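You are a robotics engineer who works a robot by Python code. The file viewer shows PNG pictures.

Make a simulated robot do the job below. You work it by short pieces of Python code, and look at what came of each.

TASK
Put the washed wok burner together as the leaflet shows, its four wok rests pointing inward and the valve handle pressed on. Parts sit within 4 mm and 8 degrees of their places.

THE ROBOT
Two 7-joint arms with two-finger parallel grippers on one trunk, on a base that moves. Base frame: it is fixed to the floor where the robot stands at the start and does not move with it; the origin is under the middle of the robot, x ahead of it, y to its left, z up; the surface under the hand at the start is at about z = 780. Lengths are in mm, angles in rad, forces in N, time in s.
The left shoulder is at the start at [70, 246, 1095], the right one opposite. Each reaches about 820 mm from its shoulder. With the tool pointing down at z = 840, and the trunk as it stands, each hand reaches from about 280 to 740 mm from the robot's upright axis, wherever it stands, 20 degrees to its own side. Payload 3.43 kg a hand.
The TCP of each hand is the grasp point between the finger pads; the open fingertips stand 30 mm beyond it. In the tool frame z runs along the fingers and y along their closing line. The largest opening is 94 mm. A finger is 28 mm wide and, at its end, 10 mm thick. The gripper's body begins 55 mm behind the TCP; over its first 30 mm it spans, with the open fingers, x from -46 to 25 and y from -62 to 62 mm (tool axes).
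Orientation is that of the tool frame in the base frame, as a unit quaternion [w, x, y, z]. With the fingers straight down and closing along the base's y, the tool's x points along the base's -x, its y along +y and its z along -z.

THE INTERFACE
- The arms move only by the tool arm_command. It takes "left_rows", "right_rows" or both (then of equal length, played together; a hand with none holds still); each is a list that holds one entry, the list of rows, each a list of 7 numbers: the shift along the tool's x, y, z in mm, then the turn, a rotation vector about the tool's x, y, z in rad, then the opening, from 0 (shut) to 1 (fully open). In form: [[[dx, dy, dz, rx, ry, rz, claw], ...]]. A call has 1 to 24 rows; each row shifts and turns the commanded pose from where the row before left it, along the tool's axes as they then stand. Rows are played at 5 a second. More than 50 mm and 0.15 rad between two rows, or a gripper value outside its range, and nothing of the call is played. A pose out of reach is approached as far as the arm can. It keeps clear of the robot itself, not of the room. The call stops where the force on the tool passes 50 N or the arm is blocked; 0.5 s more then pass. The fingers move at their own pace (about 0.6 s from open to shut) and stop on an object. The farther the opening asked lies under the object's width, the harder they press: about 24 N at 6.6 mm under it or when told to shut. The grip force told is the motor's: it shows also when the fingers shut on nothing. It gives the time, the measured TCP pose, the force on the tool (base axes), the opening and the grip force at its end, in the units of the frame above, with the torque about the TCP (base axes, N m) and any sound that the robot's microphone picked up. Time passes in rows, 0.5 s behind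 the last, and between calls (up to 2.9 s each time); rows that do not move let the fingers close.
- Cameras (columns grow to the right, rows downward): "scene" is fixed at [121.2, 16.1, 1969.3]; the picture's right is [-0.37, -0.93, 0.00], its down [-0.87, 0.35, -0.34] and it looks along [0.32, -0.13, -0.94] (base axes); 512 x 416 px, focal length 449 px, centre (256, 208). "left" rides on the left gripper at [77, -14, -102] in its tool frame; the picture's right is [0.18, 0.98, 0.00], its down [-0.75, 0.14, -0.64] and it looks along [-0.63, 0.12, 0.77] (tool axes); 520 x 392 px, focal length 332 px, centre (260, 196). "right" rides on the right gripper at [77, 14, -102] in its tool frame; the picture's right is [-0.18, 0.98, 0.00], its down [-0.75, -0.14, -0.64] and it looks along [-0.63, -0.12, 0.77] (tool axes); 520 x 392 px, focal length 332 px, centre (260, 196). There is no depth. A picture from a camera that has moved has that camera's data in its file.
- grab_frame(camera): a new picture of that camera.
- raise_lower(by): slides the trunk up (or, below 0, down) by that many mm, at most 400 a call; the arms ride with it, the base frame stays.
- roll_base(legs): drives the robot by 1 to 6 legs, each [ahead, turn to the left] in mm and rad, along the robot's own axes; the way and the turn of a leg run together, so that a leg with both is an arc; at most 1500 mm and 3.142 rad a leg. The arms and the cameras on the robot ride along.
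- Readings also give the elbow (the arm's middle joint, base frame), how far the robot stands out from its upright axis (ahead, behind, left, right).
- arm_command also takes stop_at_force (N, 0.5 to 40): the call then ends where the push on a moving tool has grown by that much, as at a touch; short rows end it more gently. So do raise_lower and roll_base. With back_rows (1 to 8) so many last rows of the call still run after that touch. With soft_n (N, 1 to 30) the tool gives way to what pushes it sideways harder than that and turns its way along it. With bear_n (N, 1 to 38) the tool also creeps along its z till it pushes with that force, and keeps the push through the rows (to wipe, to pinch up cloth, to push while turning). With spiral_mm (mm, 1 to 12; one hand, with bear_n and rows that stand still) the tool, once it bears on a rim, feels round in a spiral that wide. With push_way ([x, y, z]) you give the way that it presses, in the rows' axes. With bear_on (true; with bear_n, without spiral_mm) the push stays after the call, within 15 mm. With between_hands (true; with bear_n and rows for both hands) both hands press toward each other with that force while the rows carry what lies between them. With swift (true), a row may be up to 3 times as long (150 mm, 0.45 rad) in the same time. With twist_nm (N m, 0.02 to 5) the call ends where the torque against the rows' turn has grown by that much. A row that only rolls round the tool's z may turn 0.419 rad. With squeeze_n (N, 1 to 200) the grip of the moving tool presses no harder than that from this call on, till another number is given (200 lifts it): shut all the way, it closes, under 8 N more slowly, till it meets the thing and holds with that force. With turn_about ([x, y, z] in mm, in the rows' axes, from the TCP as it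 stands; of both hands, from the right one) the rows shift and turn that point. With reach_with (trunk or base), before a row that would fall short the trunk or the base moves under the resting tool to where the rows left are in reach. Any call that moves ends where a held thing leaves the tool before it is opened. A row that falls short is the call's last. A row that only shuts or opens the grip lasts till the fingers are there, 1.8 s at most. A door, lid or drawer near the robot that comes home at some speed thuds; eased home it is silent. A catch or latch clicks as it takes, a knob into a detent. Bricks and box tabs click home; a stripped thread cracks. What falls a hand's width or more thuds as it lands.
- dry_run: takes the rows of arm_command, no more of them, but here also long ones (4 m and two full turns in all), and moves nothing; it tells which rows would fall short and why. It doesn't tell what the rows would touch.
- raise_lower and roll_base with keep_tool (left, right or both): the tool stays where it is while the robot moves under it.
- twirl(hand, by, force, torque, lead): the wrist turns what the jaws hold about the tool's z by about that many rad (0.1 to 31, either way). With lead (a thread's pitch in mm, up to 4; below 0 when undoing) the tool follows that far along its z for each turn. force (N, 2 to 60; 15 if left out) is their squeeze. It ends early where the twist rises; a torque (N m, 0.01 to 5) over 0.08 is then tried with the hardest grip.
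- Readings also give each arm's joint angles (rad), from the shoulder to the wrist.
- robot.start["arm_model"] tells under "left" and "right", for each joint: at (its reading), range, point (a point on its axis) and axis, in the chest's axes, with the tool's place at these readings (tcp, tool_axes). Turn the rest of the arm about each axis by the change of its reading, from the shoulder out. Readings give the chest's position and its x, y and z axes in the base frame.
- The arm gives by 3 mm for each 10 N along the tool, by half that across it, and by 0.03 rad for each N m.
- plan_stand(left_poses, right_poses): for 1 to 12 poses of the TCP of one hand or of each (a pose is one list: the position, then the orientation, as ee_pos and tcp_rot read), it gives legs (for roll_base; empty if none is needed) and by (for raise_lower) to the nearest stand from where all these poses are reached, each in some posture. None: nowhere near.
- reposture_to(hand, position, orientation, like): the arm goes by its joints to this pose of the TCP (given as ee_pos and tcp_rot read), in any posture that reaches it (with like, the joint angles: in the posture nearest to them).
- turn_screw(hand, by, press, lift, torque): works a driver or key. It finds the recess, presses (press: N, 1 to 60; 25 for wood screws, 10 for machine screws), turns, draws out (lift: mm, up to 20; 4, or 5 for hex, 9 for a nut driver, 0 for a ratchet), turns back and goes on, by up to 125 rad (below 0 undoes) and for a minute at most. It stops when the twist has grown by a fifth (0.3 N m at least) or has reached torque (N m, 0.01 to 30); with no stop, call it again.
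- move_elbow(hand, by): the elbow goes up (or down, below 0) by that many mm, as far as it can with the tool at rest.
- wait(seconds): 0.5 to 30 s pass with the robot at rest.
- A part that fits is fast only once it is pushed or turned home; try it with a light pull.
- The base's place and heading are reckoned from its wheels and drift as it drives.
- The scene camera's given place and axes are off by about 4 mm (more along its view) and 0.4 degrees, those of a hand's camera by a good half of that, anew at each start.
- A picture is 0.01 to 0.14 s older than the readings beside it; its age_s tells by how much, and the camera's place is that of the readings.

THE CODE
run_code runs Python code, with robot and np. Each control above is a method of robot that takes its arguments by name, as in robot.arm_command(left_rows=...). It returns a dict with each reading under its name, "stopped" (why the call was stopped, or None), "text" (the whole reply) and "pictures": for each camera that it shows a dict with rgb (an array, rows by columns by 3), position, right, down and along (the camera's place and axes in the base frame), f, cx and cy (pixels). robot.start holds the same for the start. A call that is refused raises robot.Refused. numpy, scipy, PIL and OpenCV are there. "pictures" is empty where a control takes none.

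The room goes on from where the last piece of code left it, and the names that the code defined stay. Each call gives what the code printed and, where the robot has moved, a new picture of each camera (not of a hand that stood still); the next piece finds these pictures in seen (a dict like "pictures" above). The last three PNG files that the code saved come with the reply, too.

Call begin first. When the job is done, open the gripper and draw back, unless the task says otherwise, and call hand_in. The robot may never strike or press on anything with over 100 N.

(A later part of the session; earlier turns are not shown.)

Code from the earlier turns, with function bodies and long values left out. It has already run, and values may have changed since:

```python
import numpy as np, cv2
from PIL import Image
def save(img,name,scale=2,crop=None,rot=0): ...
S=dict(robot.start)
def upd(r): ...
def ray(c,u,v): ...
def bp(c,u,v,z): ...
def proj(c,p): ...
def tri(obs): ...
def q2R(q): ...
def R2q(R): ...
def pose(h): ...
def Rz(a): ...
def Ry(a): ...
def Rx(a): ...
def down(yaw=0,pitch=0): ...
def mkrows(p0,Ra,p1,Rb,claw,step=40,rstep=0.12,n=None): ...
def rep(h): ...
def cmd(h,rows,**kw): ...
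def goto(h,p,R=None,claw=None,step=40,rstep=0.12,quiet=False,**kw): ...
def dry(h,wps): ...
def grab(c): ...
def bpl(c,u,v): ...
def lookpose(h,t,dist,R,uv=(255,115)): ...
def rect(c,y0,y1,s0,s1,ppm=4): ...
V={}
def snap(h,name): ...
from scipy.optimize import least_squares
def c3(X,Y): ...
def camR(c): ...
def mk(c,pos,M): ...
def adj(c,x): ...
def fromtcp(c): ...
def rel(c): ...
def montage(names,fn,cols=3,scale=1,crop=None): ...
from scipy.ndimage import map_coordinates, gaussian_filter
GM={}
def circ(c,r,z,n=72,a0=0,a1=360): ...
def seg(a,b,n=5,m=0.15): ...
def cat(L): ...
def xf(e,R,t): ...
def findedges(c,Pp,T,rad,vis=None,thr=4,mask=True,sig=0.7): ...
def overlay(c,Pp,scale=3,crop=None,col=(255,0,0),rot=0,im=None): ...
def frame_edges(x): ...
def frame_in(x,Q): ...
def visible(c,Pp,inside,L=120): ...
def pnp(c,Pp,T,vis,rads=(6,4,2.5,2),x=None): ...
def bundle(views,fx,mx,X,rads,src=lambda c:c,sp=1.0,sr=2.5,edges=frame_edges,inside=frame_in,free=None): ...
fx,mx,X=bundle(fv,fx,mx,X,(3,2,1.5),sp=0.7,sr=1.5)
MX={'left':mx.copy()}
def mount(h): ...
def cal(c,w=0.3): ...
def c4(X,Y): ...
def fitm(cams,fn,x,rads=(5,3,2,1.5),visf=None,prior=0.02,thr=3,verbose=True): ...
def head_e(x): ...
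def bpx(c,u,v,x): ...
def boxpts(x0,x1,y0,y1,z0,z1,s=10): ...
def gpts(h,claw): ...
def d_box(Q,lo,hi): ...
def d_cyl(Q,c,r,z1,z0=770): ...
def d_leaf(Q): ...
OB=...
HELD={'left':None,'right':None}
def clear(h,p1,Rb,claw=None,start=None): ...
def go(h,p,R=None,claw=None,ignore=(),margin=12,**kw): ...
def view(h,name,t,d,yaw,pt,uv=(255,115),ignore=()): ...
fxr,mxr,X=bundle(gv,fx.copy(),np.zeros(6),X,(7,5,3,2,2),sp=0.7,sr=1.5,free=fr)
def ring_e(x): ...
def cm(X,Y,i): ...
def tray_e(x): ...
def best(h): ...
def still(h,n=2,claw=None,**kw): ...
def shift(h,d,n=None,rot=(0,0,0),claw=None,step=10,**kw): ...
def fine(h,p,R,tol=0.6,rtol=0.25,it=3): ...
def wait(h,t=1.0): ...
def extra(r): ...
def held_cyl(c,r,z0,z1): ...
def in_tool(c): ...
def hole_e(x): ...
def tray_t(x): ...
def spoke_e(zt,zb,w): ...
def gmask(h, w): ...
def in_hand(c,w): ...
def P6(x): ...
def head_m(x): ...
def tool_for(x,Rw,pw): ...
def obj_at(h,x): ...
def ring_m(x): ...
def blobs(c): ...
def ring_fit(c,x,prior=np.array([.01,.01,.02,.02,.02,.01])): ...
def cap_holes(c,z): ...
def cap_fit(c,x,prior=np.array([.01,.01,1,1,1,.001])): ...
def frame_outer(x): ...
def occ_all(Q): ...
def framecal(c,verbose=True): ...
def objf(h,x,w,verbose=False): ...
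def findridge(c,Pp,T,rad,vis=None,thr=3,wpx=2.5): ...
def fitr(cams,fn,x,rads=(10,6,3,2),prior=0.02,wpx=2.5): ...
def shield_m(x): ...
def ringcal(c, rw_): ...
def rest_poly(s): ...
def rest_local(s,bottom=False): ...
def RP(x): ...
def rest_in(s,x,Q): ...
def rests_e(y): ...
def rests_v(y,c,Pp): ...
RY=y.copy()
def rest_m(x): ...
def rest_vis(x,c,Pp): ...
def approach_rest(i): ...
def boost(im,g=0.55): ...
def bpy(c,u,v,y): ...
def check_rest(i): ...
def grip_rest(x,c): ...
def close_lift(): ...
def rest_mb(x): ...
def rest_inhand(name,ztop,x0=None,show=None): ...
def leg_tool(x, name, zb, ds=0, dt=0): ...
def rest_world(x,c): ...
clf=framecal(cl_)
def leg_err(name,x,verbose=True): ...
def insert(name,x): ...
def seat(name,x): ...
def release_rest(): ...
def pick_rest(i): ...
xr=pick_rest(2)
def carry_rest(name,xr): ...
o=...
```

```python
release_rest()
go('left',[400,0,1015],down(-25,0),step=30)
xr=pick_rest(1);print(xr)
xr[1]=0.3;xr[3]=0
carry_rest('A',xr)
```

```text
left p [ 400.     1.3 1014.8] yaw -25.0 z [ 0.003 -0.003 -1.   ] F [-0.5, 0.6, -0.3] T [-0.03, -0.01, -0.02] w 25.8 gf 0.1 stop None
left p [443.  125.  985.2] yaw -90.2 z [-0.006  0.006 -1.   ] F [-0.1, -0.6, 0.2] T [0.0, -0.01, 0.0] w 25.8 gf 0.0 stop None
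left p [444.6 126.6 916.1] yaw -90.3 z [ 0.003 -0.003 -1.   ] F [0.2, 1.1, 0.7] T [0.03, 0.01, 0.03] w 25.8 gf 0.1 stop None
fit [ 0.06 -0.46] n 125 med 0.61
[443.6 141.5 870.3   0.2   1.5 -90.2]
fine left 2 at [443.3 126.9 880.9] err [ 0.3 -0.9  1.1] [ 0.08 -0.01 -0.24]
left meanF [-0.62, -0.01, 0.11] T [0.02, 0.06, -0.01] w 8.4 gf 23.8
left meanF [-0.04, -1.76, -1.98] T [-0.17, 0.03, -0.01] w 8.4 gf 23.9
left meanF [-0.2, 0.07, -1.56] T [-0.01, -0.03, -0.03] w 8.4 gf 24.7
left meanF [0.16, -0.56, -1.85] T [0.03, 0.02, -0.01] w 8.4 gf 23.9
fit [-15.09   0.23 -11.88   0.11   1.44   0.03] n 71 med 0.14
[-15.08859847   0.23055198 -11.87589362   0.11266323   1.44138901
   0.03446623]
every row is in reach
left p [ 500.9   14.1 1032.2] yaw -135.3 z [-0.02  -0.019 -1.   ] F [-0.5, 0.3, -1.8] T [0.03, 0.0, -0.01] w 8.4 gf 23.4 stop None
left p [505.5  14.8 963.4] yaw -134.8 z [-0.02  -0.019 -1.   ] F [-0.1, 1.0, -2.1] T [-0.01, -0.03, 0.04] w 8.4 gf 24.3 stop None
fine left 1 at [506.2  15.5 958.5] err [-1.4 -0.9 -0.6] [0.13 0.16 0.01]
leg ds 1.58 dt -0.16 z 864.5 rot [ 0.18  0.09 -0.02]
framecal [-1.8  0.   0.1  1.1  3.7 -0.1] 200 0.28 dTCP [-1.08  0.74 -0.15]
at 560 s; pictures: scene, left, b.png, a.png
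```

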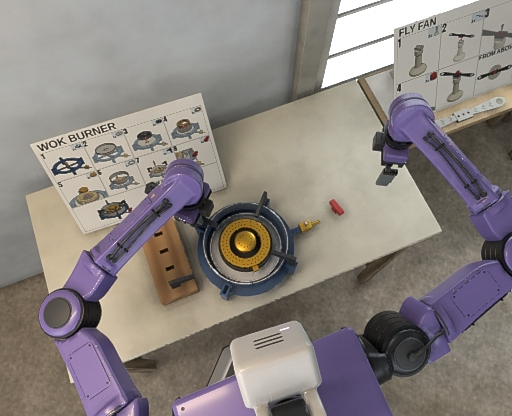

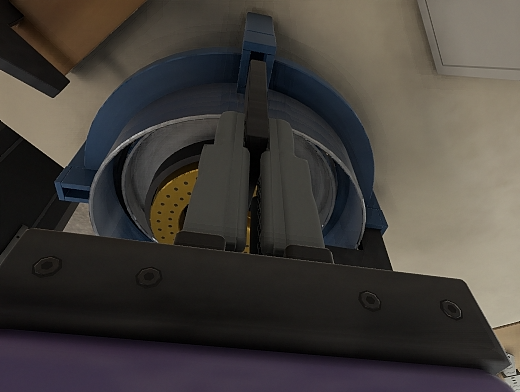

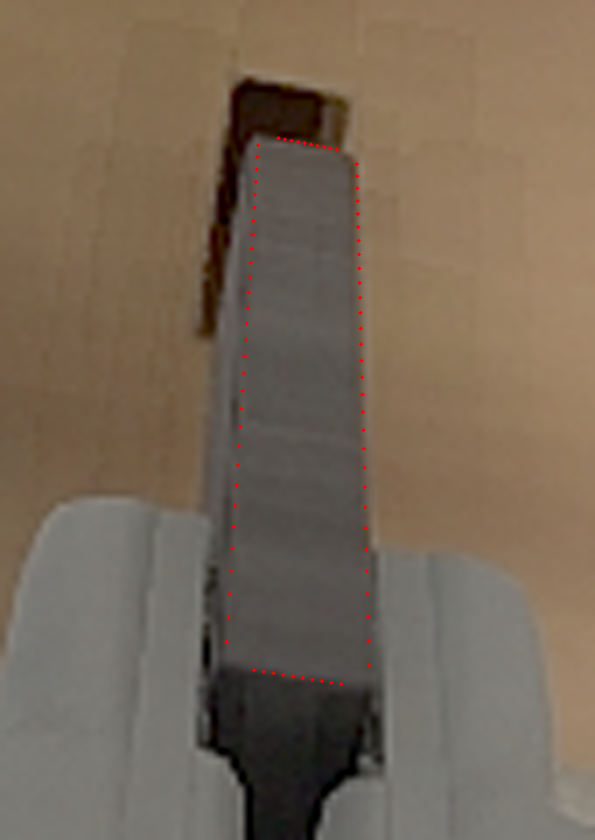

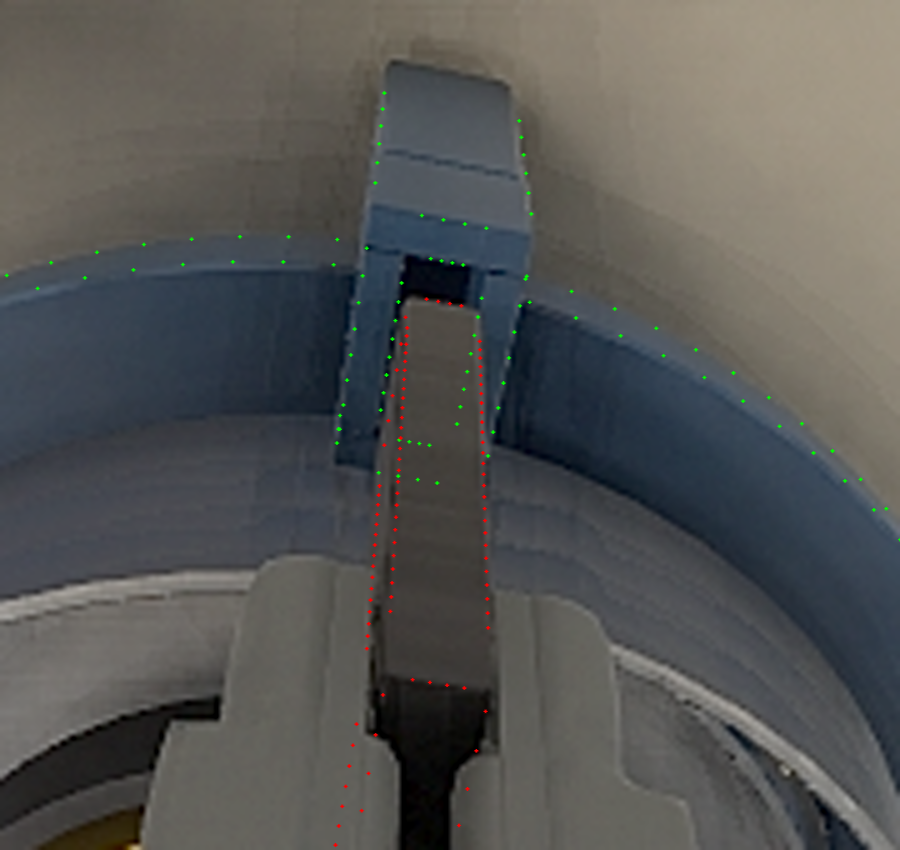

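```python
o=insert('A',xr)
if o[2]<834: o=seat('A',xr)
```

```text
leg ds 1.59 dt -0.19 z 864.5 rot [ 0.18  0.09 -0.03]
leg ds -0.57 dt -0.88 z 854.2 rot [ 0.16  0.35 -0.04]
leg ds -0.13 dt -0.30 z 853.8 rot [ 0.16  0.42 -0.08]
  >> stopped in row 17 (left hand): the force on the tool changed by as much as was asked; the commanded pose now lies on the row's line, as far along as the tool got
leg ds 0.19 dt -0.50 z 834.3 rot [ 0.24  0.51 -0.07]
left meanF [0.34, 0.3, -1.31] T [0.06, -0.02, -0.02] w 8.4 gf 24.0
at 567 s; pictures: scene, left
```

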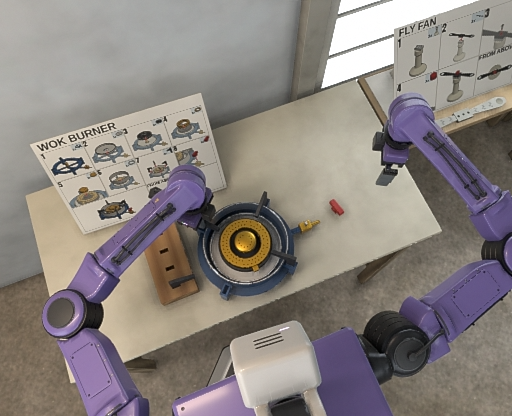

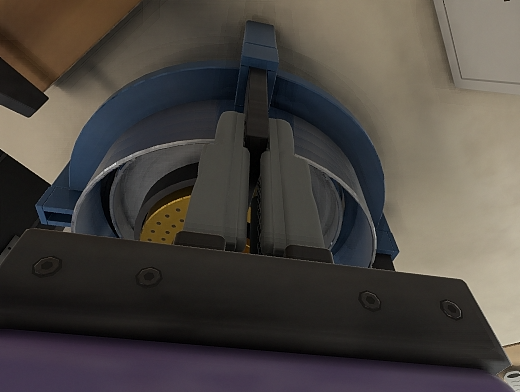

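```python
o=seat('A',xr)
if S['left_mean force'][2]<3 and o[2]>828.5: o=seat('A',xr)
```

```text
left meanF [0.8, 0.73, -1.96] T [0.05, -0.01, 0.02] w 8.4 gf 24.3
leg ds 0.08 dt -0.07 z 833.8 rot [-0.02 -0.16 -0.1 ]
left meanF [-0.06, -0.22, -1.58] T [0.02, -0.06, 0.01] w 8.4 gf 24.5
leg ds 0.10 dt -0.07 z 832.5 rot [ 0.03  0.32 -0.06]
left meanF [1.9, 1.54, -1.05] T [0.07, -0.17, -0.01] w 8.4 gf 23.5
leg ds 0.07 dt -0.16 z 831.8 rot [ 0.14  0.36 -0.13]
left meanF [1.75, -0.43, -0.89] T [0.01, -0.17, -0.01] w 8.4 gf 24.2
leg ds 0.11 dt -0.06 z 830.5 rot [-0.    0.43 -0.02]
left meanF [1.21, 0.95, -1.85] T [0.14, -0.05, 0.0] w 8.4 gf 23.7
leg ds 0.12 dt -0.11 z 830.0 rot [ 0.09  0.46 -0.11]
left meanF [1.94, -0.22, 0.1] T [0.01, -0.17, -0.01] w 8.4 gf 24.0
leg ds 0.05 dt -0.17 z 829.6 rot [ 0.12  0.27 -0.13]
left meanF [0.84, 0.09, 2.54] T [0.09, -0.08, -0.01] w 8.4 gf 24.2
left meanF [0.54, 0.33, 3.12] T [0.08, -0.09, 0.05] w 8.4 gf 23.9
leg ds 0.06 dt -0.14 z 829.6 rot [ 0.18  0.31 -0.11]
left meanF [2.26, 0.1, 4.8] T [0.07, -0.14, -0.01] w 8.4 gf 23.8
at 576 s; pictures: scene, left
```

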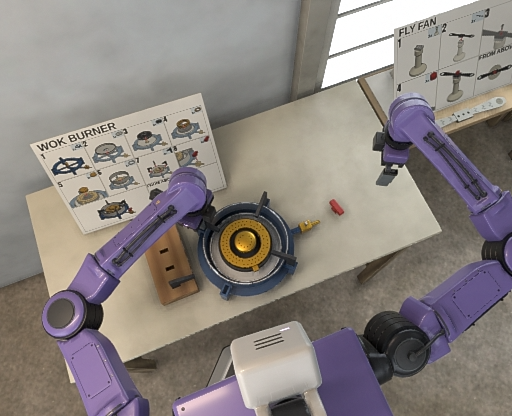

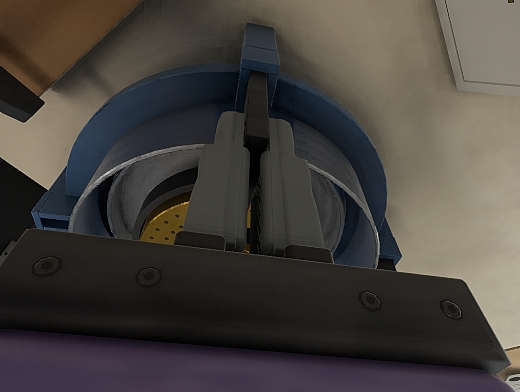

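```python
release_rest()
xr=pick_rest(0);print(xr)
xr[1]=0.3;xr[3]=0
OB['rests']=lambda Q:d_box(Q,(360,75,780),(582,190,817))
carry_rest('D',xr)
```

```text
left p [392.7 125.5 983.8] yaw -90.2 z [-0.008 -0.008 -1.   ] F [-0.2, 0.5, 0.5] T [-0.01, 0.01, 0.01] w 26.0 gf 0.1 stop None
left p [393.9 126.2 913.6] yaw -89.7 z [ 0.001  0.01  -1.   ] F [1.1, 0.2, -0.2] T [-0.03, -0.01, 0.01] w 26.0 gf 0.1 stop None
fit [0.26 0.15] n 112 med 0.42
[393.5 142.3 870.3   0.3   0.9 -90. ]
fine left 1 at [393.  125.5 881.7] err [0.5 0.5 0.3] [-0.01 -0.15  0.12]
left meanF [0.38, 0.32, 0.34] T [-0.02, -0.03, 0.01] w 8.6 gf 24.3
left meanF [-0.17, -0.15, -1.67] T [-0.05, -0.02, 0.02] w 8.6 gf 23.8
left meanF [-0.3, 0.05, -1.56] T [0.02, -0.01, -0.02] w 8.6 gf 24.1
left meanF [-0.2, -0.21, -1.76] T [0.0, 0.02, 0.01] w 8.6 gf 23.8
fit [-14.88   0.14 -11.76   0.21   1.73   0.05] n 74 med 0.22
[-14.88114939   0.1401242  -11.76293706   0.20503223   1.73249649
   0.05119998]
every row is in reach
left p [ 334.3   13.2 1028.2] yaw -44.9 z [ 0.019 -0.021 -1.   ] F [0.2, 1.4, -2.5] T [0.01, 0.02, 0.02] w 8.6 gf 24.3 stop None
left p [332.8  12.9 963.8] yaw -44.9 z [ 0.022 -0.02  -1.   ] F [-0.4, 0.7, -1.9] T [0.04, -0.01, 0.0] w 8.6 gf 23.8 stop None
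fine left 1 at [334.4  12.7 956.9] err [-1.   1.4  1. ] [ 0.08 -0.06  0.06]
leg ds -0.64 dt -0.05 z 863.4 rot [-0.09  0.16 -0.16]
framecal [ 0.1 -0.  -0.7  2.5  0.7  1.6] 181 0.18 dTCP [-0.48  0.62  0.32]
at 603 s; pictures: scene, left, b.png, a.png
```

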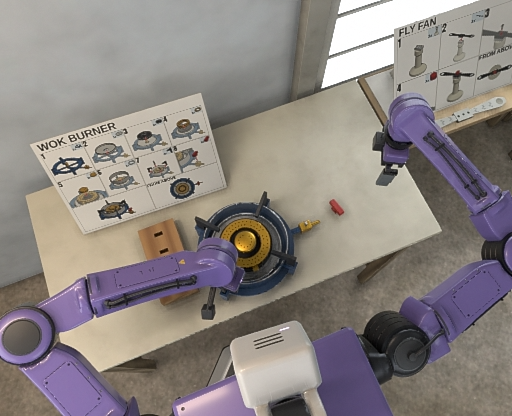

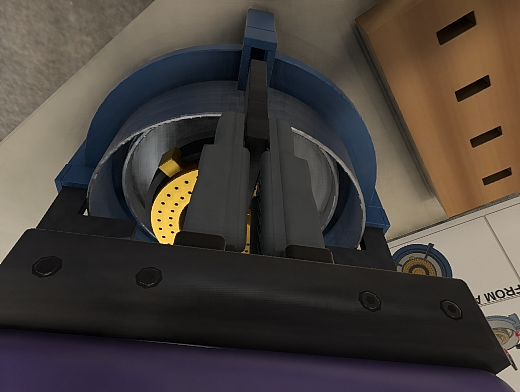

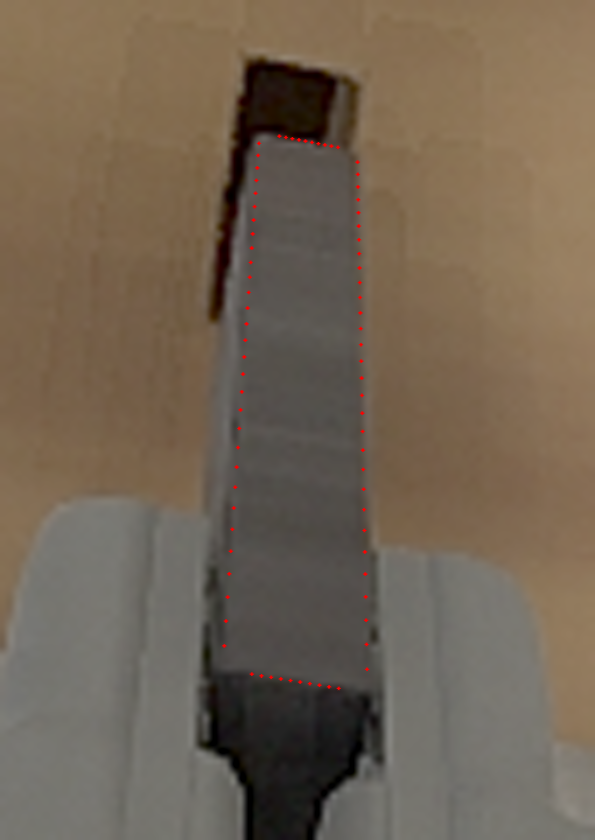

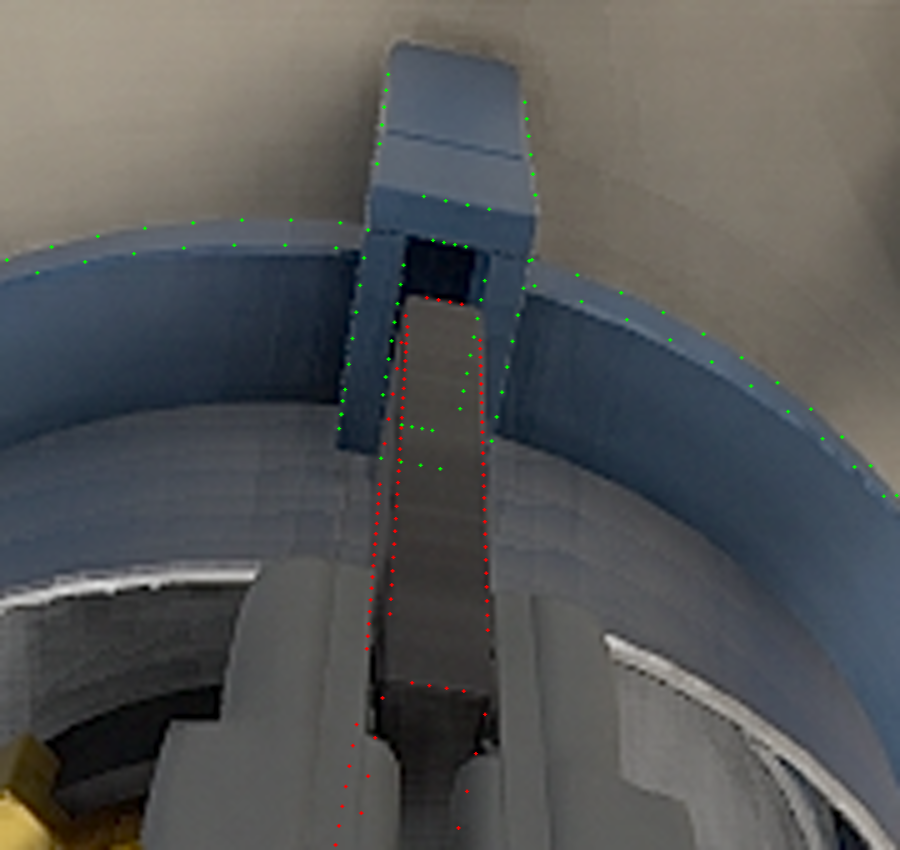

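```python
o=insert('D',xr)
if o[2]<840:
    o=seat('D',xr)
    if S['left_mean force'][2]<3 and o[2]>829.5: o=seat('D',xr)
```

```text
leg ds -0.64 dt -0.06 z 863.4 rot [-0.09  0.16 -0.16]
leg ds -0.41 dt -0.86 z 854.2 rot [-0.09  0.13 -0.15]
leg ds 0.40 dt -0.48 z 854.0 rot [-0.12  0.06 -0.17]
  >> stopped in row 23 (left hand): the force on the tool changed by as much as was asked; the commanded pose now lies on the row's line, as far along as the tool got
leg ds 0.82 dt -0.77 z 829.9 rot [-0.18  0.08 -0.15]
left meanF [0.42, -1.13, -1.28] T [-0.16, -0.02, 0.0] w 8.6 gf 24.1
left meanF [0.8, -2.19, -0.11] T [-0.14, -0.07, 0.01] w 8.6 gf 24.1
leg ds 0.78 dt -0.79 z 829.8 rot [-0.14  0.1  -0.16]
left meanF [-0.87, -1.31, 0.54] T [-0.09, 0.09, -0.02] w 8.6 gf 23.6
leg ds 0.77 dt -0.76 z 829.8 rot [-0.16  0.09 -0.13]
left meanF [-0.7, -0.03, 2.97] T [0.01, 0.09, 0.0] w 8.6 gf 23.7
leg ds 0.73 dt -0.70 z 829.5 rot [ 0.05  0.24 -0.17]
left meanF [0.2, 1.88, 5.56] T [0.22, 0.11, 0.0] w 8.6 gf 23.8
at 614 s; pictures: scene, left
```

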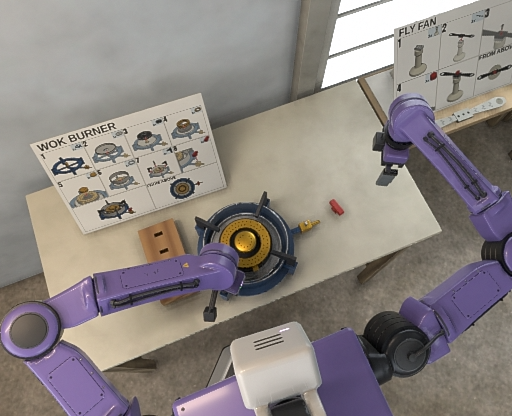

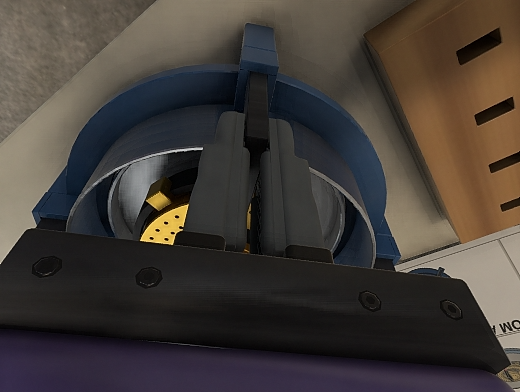

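```python
release_rest()
go('left',[430,300,1000],down(0,0),claw=1.0)
ST=np.array([420,-247,828.]);sv=[]
go('right',[430,-340,980],down(90,0))
for i,(yaw,pt,d) in enumerate([(90,15,215),(20,5,210),(160,5,210)]):
    c=view('right','m%d'%i,ST,d,yaw,pt,(265,100))
    if c: sv.append(c)
montage([c['rgb'] for c in sv],'a.png',3,5,(205,40,325,160))
ims=[]
for k in ('f0','f2','f8','f9','lb'):
    c=cal(k);u,v=proj(c,ST-[0,0,4]).astype(int);u=max(u,35);v=max(v,35);ims.append(boost(c['rgb'][v-35:v+35,u-35:u+35],.8))
montage(ims,'b.png',3,8)
```

```text
left p [426.8 300.7 997.6] yaw 0.1 z [ 0.008 -0.004 -1.   ] F [0.3, -0.6, -0.3] T [0.04, -0.02, 0.04] w 94.0 gf 0.0 stop None
right p [ 429.1 -340.3  978.1] yaw 90.2 z [ 0.    -0.006 -1.   ] F [-0.8, -0.1, 0.3] T [0.0, -0.02, 0.0] w 94.1 gf 0.1 stop None
right p [ 422.8 -280.7  920.9] yaw 89.7 z [ 0.004  0.261 -0.965] F [0.1, 0.6, -0.1] T [0.0, -0.01, -0.02] w 94.1 gf 0.0 stop None
m1 too close {'frame': -18}
m2 too close {'frame': -22}
at 624 s; pictures: scene, right, left, a.png, b.png
```

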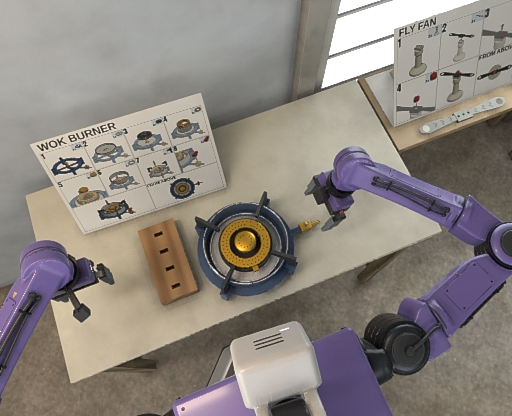

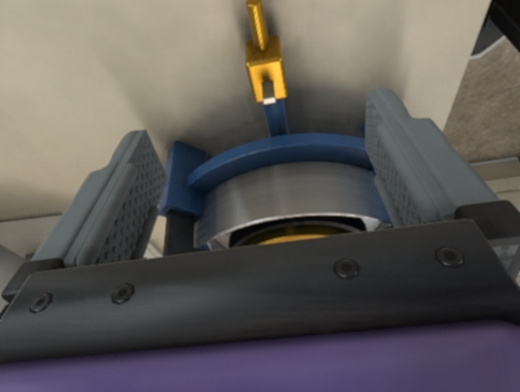

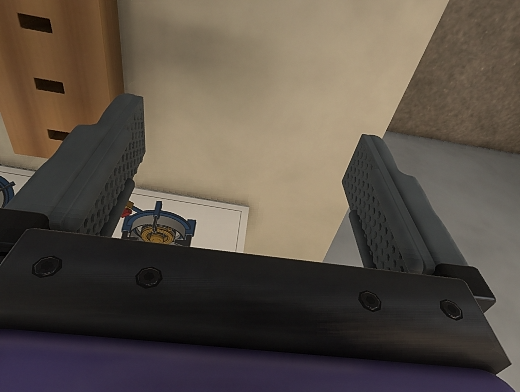

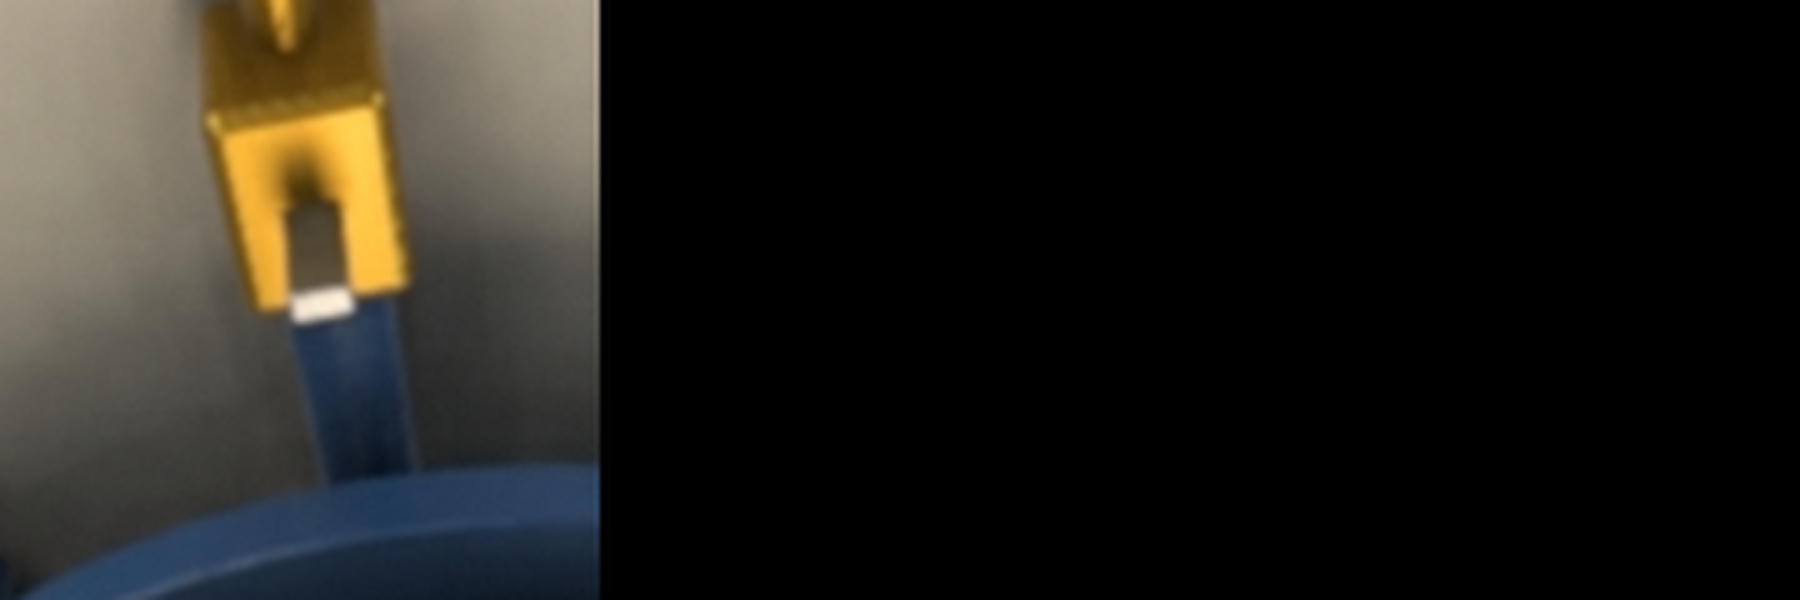

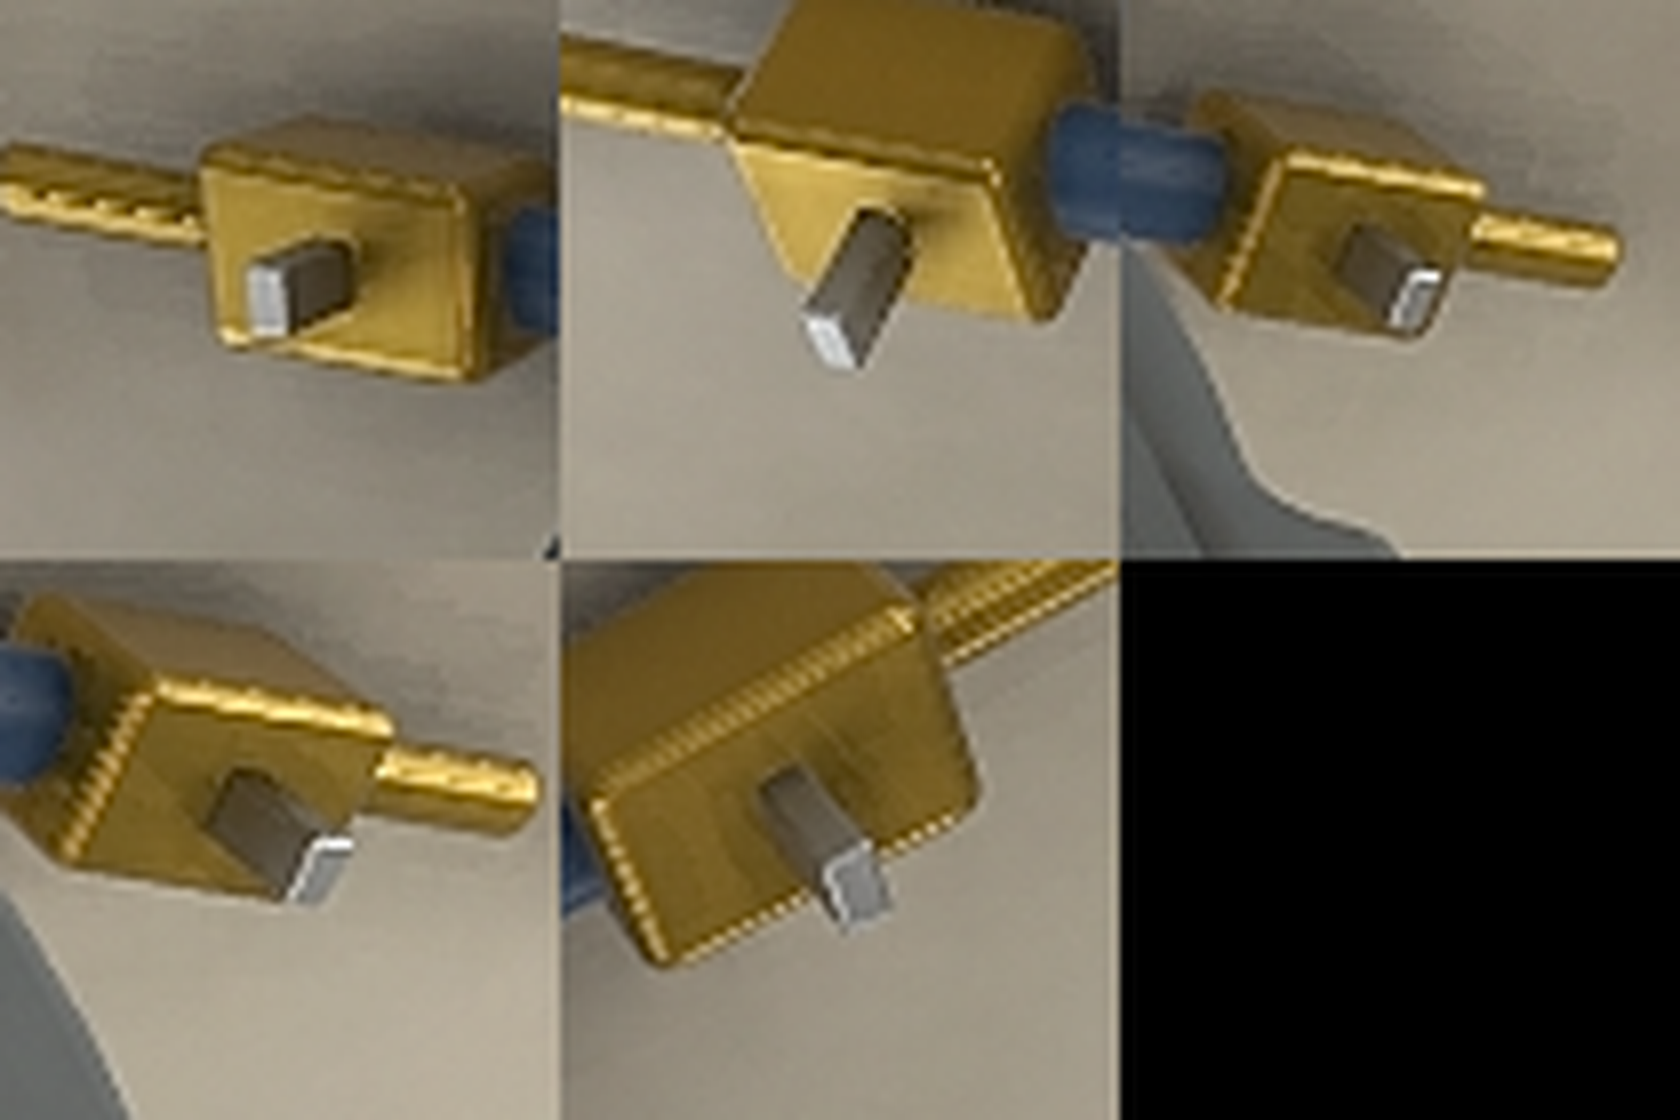

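```python
def crop_uv(k,X,Y,i):
    c=cal(k);u,v=proj(c,ST-[0,0,4]).astype(int);u=max(u,35);v=max(v,35);return u-35+(X-560*(i%3))/8,v-35+(Y-560*(i//3))/8
obs=[(adj(V[k],MX['left']+X[k]),*crop_uv(k,*xy,i)) for i,(k,xy) in enumerate([('f0',(267,298)),('f2',(833,342)),('f8',(1414,298)),('f9',(319,872))])]
obs.append((clf,*crop_uv('lb',856,885,4)))
stp,e=tri(obs);print('stem top',stp.round(2),np.array(e).ravel())
def box_e(c,hx_,hy_,z0,z1,n=4,bottom=False):
    cs=[(c[0]+sx_*hx_,c[1]+sy_*hy_) for sx_,sy_ in ((1,1),(-1,1),(-1,-1),(1,-1))];L=[]
    for i in range(4):
        a,b=cs[i],cs[(i+1)%4];L+=[seg((*a,z1),(*b,z1),n,.25),seg((*a,z0),(*a,z1),n,.25)]
        if bottom: L.append(seg((*a,z0),(*b,z0),n,.25))
    return cat(L)
def valve_e(x): return cat([box_e(x[:2],x[2],x[3],x[5],x[4],4,True),box_e(x[:2],x[6],x[7],x[8],x[5],7)])
def inbox(Q,c,hx_,hy_,z0,z1,e=.1): return (abs(Q[...,0]-c[0])<hx_-e)&(abs(Q[...,1]-c[1])<hy_-e)&(Q[...,2]>z0+e)&(Q[...,2]<z1-e)
def valve_v(x,c,Pp): return visible(c,Pp,lambda Q:inbox(Q,x[:2],x[2],x[3],x[5]-1,x[4])|inbox(Q,x[:2],x[6],x[7],x[8],x[5]),50)
vc=[o[0] for o in obs]
vx=fitm(vc,valve_e,[stp[0],stp[1],4,2.5,stp[2],stp[2]-16,12,15,785],(3,2,1.5),valve_v,prior=0.05)
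ims=[]
for c in vc:
    u,v=proj(c,stp-[0,0,8]).astype(int);u=max(u,35);v=max(v,35);Pp=valve_e(vx)[0];ims.append(overlay(c,Pp[valve_v(vx,c,Pp)],7,(u-35,v-35,u+35,v+35)))
montage(ims,'a.png',3)
go('right',[440,-345,930],down(90,0))
nc=[]
for i,(yaw,pt,d) in enumerate([(105,15,200),(15,10,200),(195,0,200)]):
    c=view('right','n%d'%(i+3),[443,-357,795],d,yaw,pt,(265,100))
    if c: nc.append(c)
montage([c['rgb'] for c in nc],'b.png',3,5,(205,40,325,160))
```

```text
stem top [ 420.13 -245.15  831.81] [ 0.   0.3  0.1 -0.3  0.2  0.3 -0.  -0.2  0.   0.2]
fit [ 420.04 -245.      3.79    2.1   832.15  814.68   10.36   15.31  784.84] n 395 med 0.36
right p [ 441.4 -345.   928.3] yaw 90.2 z [ 0.001  0.007 -1.   ] F [0.3, -0.7, 0.9] T [0.01, -0.01, 0.01] w 94.1 gf 0.1 stop None
right p [ 451.5 -382.9  874.2] yaw 105.0 z [-0.069  0.248 -0.966] F [-0.7, -0.3, 0.3] T [-0.01, 0.0, 0.0] w 94.1 gf 0.1 stop None
n4 too close {'valve': 11}
n5 too close {'valve': 10}
at 626 s; pictures: scene, right, a.png, b.png
```

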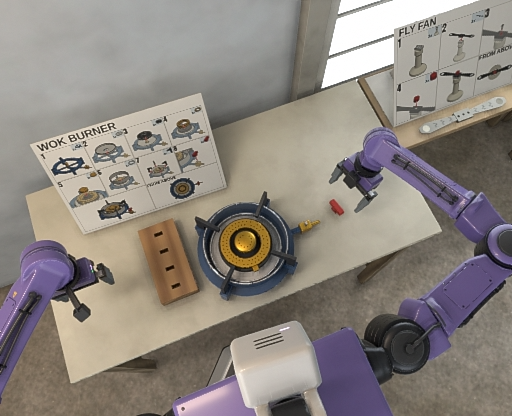

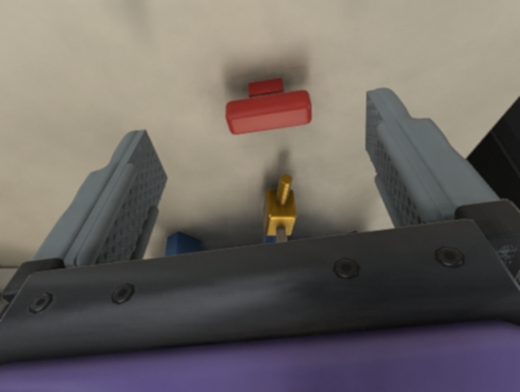

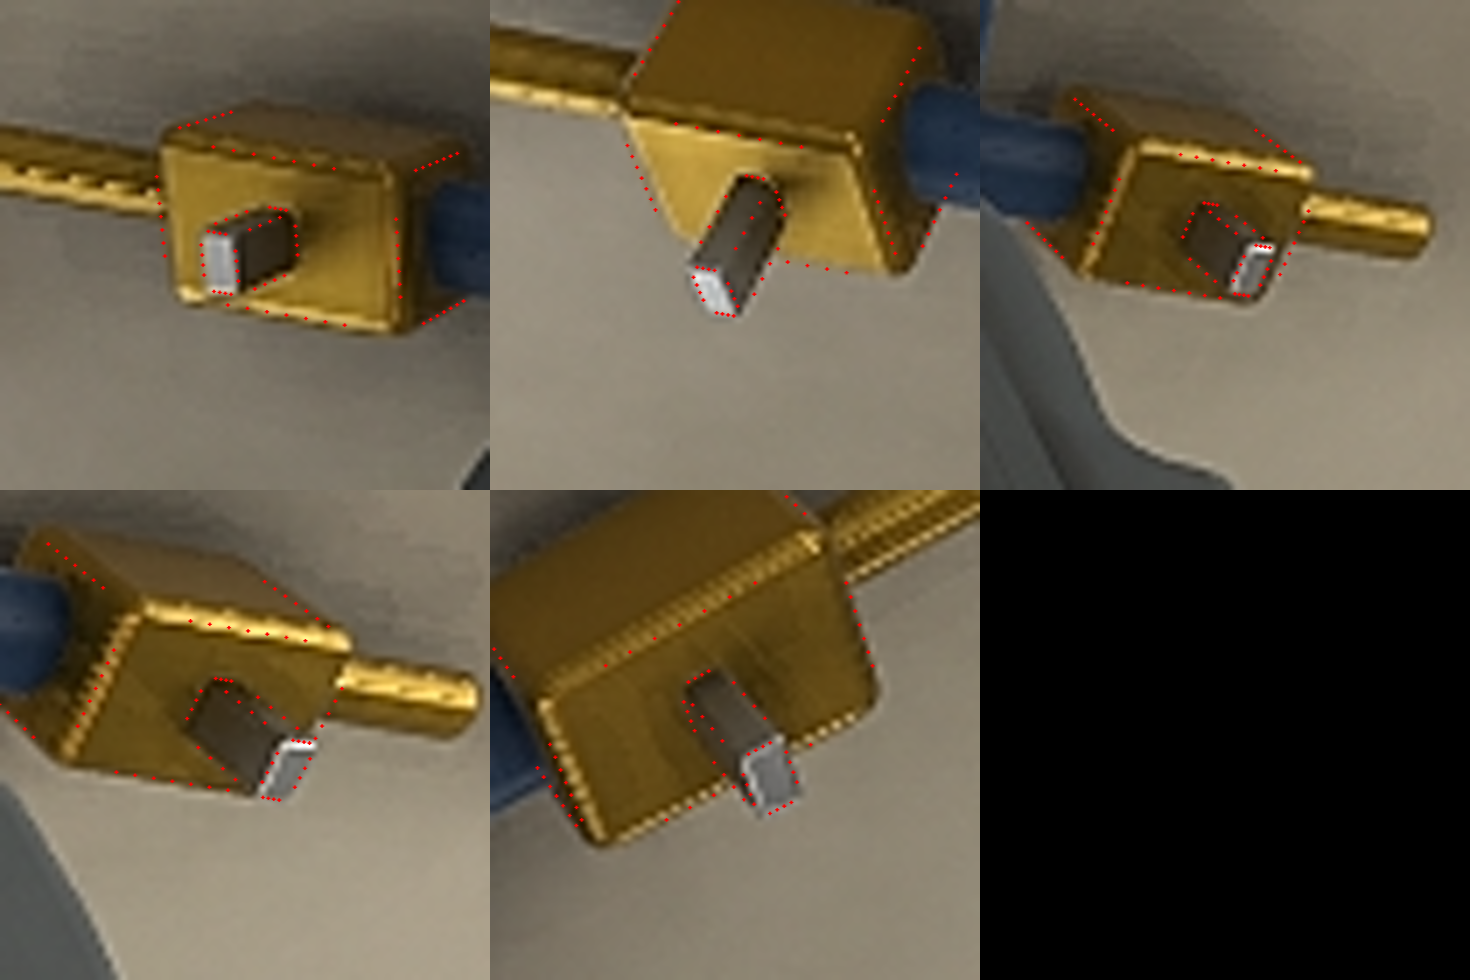

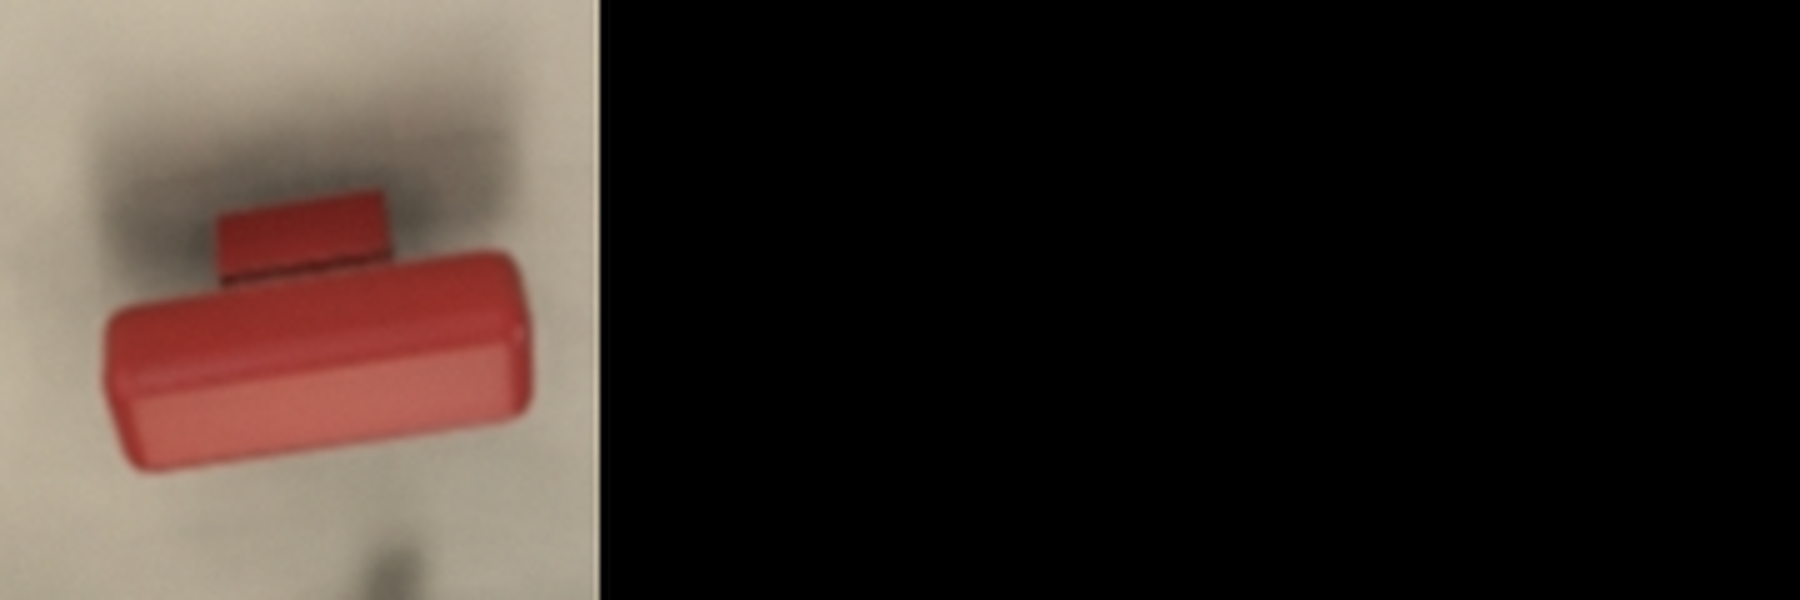

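```python
from scipy.spatial import ConvexHull
from scipy.ndimage import zoom
ii=np.arange(150)+.5;SP=np.stack([np.cos(np.pi*(1+5**.5)*ii)*np.sqrt(1-(1-2*ii/150)**2),np.sin(np.pi*(1+5**.5)*ii)*np.sqrt(1-(1-2*ii/150)**2),1-2*ii/150],1)
SP=np.vstack([SP,np.eye(3),-np.eye(3)])
CO=np.array([[a,b,c] for a in (1,-1) for b in (1,-1) for c in (1,-1)],float)
def rbox(hx_,hy_,z0,z1,r):
    return (np.array([0,0,(z0+z1)/2])+(CO*[hx_-r,hy_-r,(z1-z0)/2-r])[:,None]+r*SP[None]).reshape(-1,3)
def sd_hull(uv,Q):
    eq=ConvexHull(uv).equations;return (Q@eq[:,:2].T+eq[:,2]).max(1)
def red_contour(c,near=None):
    g=c['rgb'].astype(float);s=gaussian_filter((g[...,0]-g[...,1])/(g[...,0]+g[...,1]+20),.5);yel=gaussian_filter((g[...,1]-g[...,2])/(g[...,1]+g[...,2]+20),.5)
    s=s-yel.clip(0)
    big=cv2.resize(s,None,fx=4,fy=4,interpolation=cv2.INTER_LINEAR);m=(big>0.13).astype(np.uint8)
    cs,_=cv2.findContours(m,cv2.RETR_EXTERNAL,cv2.CHAIN_APPROX_NONE)
    cs=[k for k in cs if len(k)>150]
    k=min(cs,key=lambda k:np.linalg.norm(k[:,0].mean(0)/4-near))
    Q=(k[::4,0]+.5)/4
    M=c.get('mask',GM[c['h']]);return Q[M[Q[:,1].astype(int),Q[:,0].astype(int)]==0]
def handle_sd(c,x,s,Q):
    Ro,to=RP(x)
    a=sd_hull(proj(c,rbox(s[0],s[1],s[2],s[3],s[4])@Ro.T+to),Q);b=sd_hull(proj(c,rbox(s[5],s[6],0,s[2]+1,.6)@Ro.T+to),Q)
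    return np.minimum(a,b)
nc=[cal(k) for k in ('n0','n1','n2','n3','b3')]
Qs=[red_contour(c,proj(c,[443,-357,800])) for c in nc]
def res(y): return np.concatenate([handle_sd(c,np.r_[y[0],y[1],780.3,0,0,y[2]],y[3:10],Q+y[10+2*i:12+2*i]) for i,(c,Q) in enumerate(zip(nc,Qs))]+[y[10:]*1.5])
s=least_squares(res,np.r_[443,-357,13,25,8,13,27,3,10,7,np.zeros(10)],loss='soft_l1',f_scale=.5,diff_step=None)
print(s.x.round(2),np.median(abs(s.fun)));HS=s.x[3:10].copy();hn=np.r_[s.x[0],s.x[1],780.3,0,0,s.x[2]]
def draw_handle(c,x,scale,crop,im=None):
    im=overlay(c,None,scale,crop,im=im);Ro,to=RP(x)
    for B in (rbox(*HS[:5]),rbox(HS[5],HS[6],0,HS[2]+1,.6)):
        uv=proj(c,B@Ro.T+to);uv=uv[ConvexHull(uv).vertices];cv2.polylines(im,[(((uv-crop[:2])*scale-.5)*16).astype(np.int32)],True,(0,255,0),1,cv2.LINE_AA,4)
    return im
montage([draw_handle(c,hn,5,np.array((205,45,325,165))) for c in nc[:4]],'a.png',2)
```

```text
[ 438.49 -351.84   13.26   24.32    8.3    12.42   27.8     3.79   10.27
    8.18   -1.26    1.01    0.23    0.02   -0.72    0.78   -0.33    0.99
   -0.01    0.28] 0.2001585237900656
at 626 s; pictures: a.png
```

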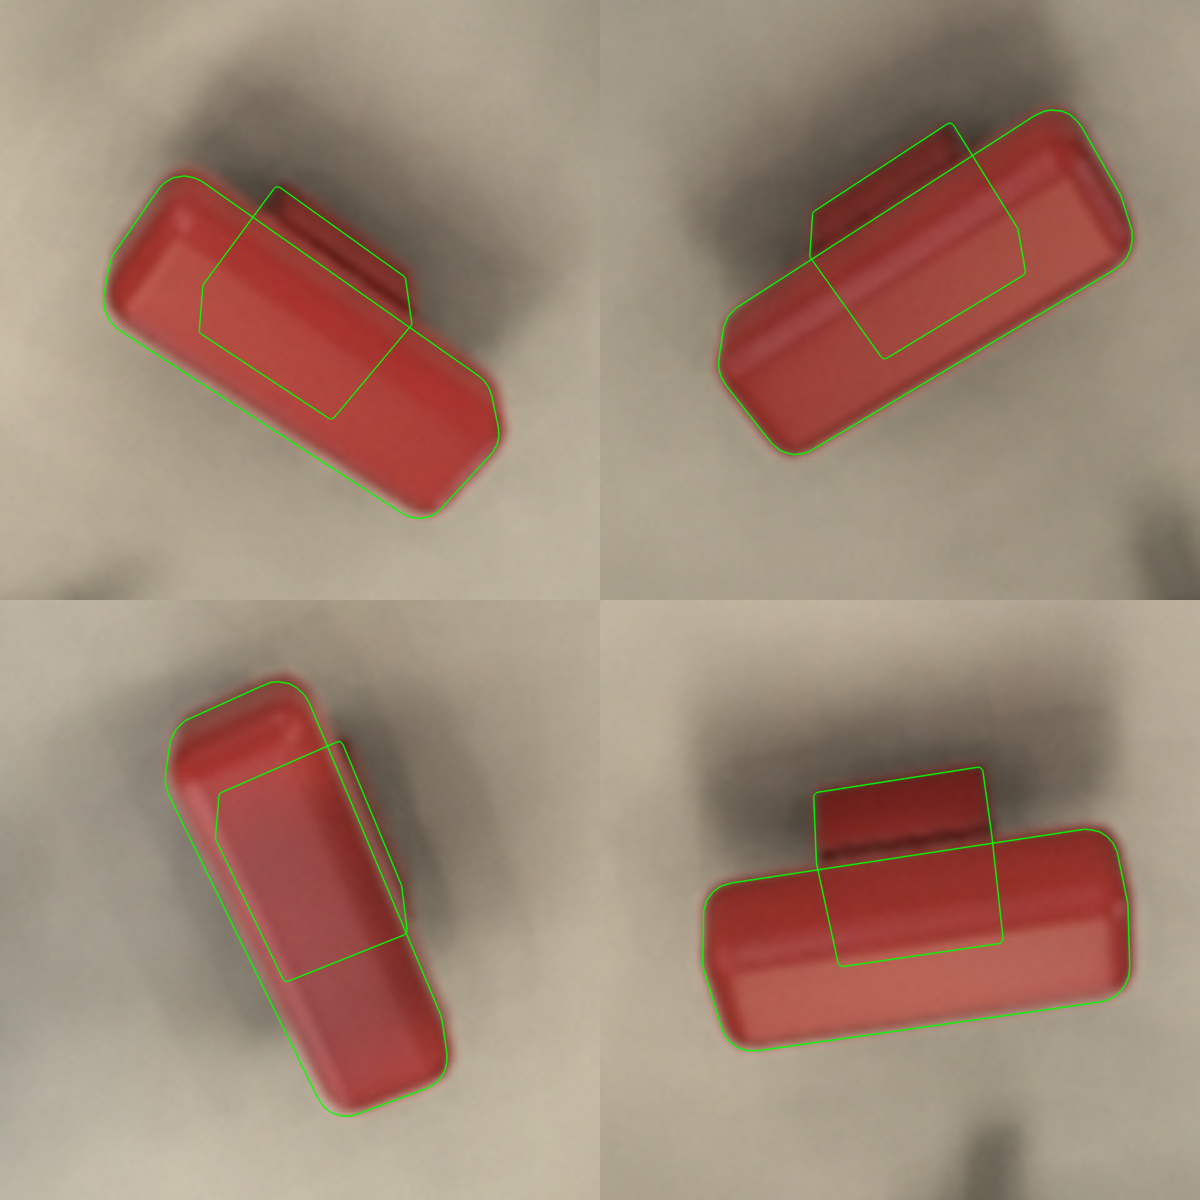

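```python
OB['handle']=lambda Q:d_cyl(Q,(438.5,-351.8),26,809)
OB['valve']=lambda Q:np.minimum(d_box(Q,(407,-294,780),(433,-200,817)),d_box(Q,(415,-249,780),(425,-241,834)))
Rg=down(13.3,0)
go('right',[440,-360,915],down(100,0))
go('right',[438.5,-351.8,900],Rg,claw=0.4)
goto('right',[438.5,-351.8,852],Rg,step=15)
fine('right',[438.5,-351.8,848],Rg,it=2)
def handle_fit(c,x0,prior):
    Q=red_contour(c,proj(c,np.array(x0[:3])+[0,0,20]));x0=np.array(x0,float)
    s=least_squares(lambda y:np.r_[handle_sd(c,y,HS,Q),(y-x0)*prior],x0,loss='cauchy',f_scale=.7)
    print('handle',s.x.round(2),len(Q),np.median(abs(s.fun)).round(2));return s.x
c=cal('_right');c['mask']=gmask('right',38)
hn2=handle_fit(c,hn,np.array([.05,.05,5,5,5,.05]))
assert np.linalg.norm(hn2[:2]-hn[:2])<2.5
r=shift('right',np.r_[hn2[:2],819.5]-c['tp'],n=8,stop_at_force=3);extra(r)
fine('right',np.r_[(hn2[:2]+hn[:2])/2,819.5],Rg,it=3,tol=0.6)
c=cal('_right');c['mask']=gmask('right',38);hn3=handle_fit(c,hn,np.array([.05,.05,5,5,5,.05]));print(c['tR'].T@(hn3[:3]-c['tp']))
Image.fromarray(draw_handle(c,hn3,6,np.array((190,50,330,190)))).save('a.png')
```

```text
right p [ 441.1 -359.1  911.2] yaw 100.0 z [-0.001 -0.004 -1.   ] F [-0.1, -0.4, 1.1] T [0.01, -0.01, 0.03] w 94.1 gf 0.1 stop None
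right p [ 438.7 -351.6  899.6] yaw 13.2 z [ 0.002 -0.002 -1.   ] F [-0.7, 0.2, 0.5] T [-0.01, -0.01, 0.01] w 38.1 gf 0.1 stop None
right p [ 436.9 -351.3  851.6] yaw 13.2 z [ 0.002 -0.002 -1.   ] F [0.2, 0.0, 0.6] T [0.04, 0.02, -0.06] w 38.1 gf 0.0 stop None
fine right 2 at [ 438.8 -352.1  849.2] err [-0.3  0.3 -1.2] [0.08 0.05 0.  ]
handle [ 438.69 -352.05  780.29   -1.59   -0.03   13.23] 244 0.32
fine right 3 at [ 438.8 -350.6  821.8] err [-0.3 -1.3 -2.3] [ 0.1   0.05 -0.  ]
handle [ 438.65 -351.61  780.26   -2.52   -0.73   13.1 ] 274 0.57
[ 0.38986591 -0.90665105 41.50934325]
at 637 s; pictures: scene, right, a.png
```

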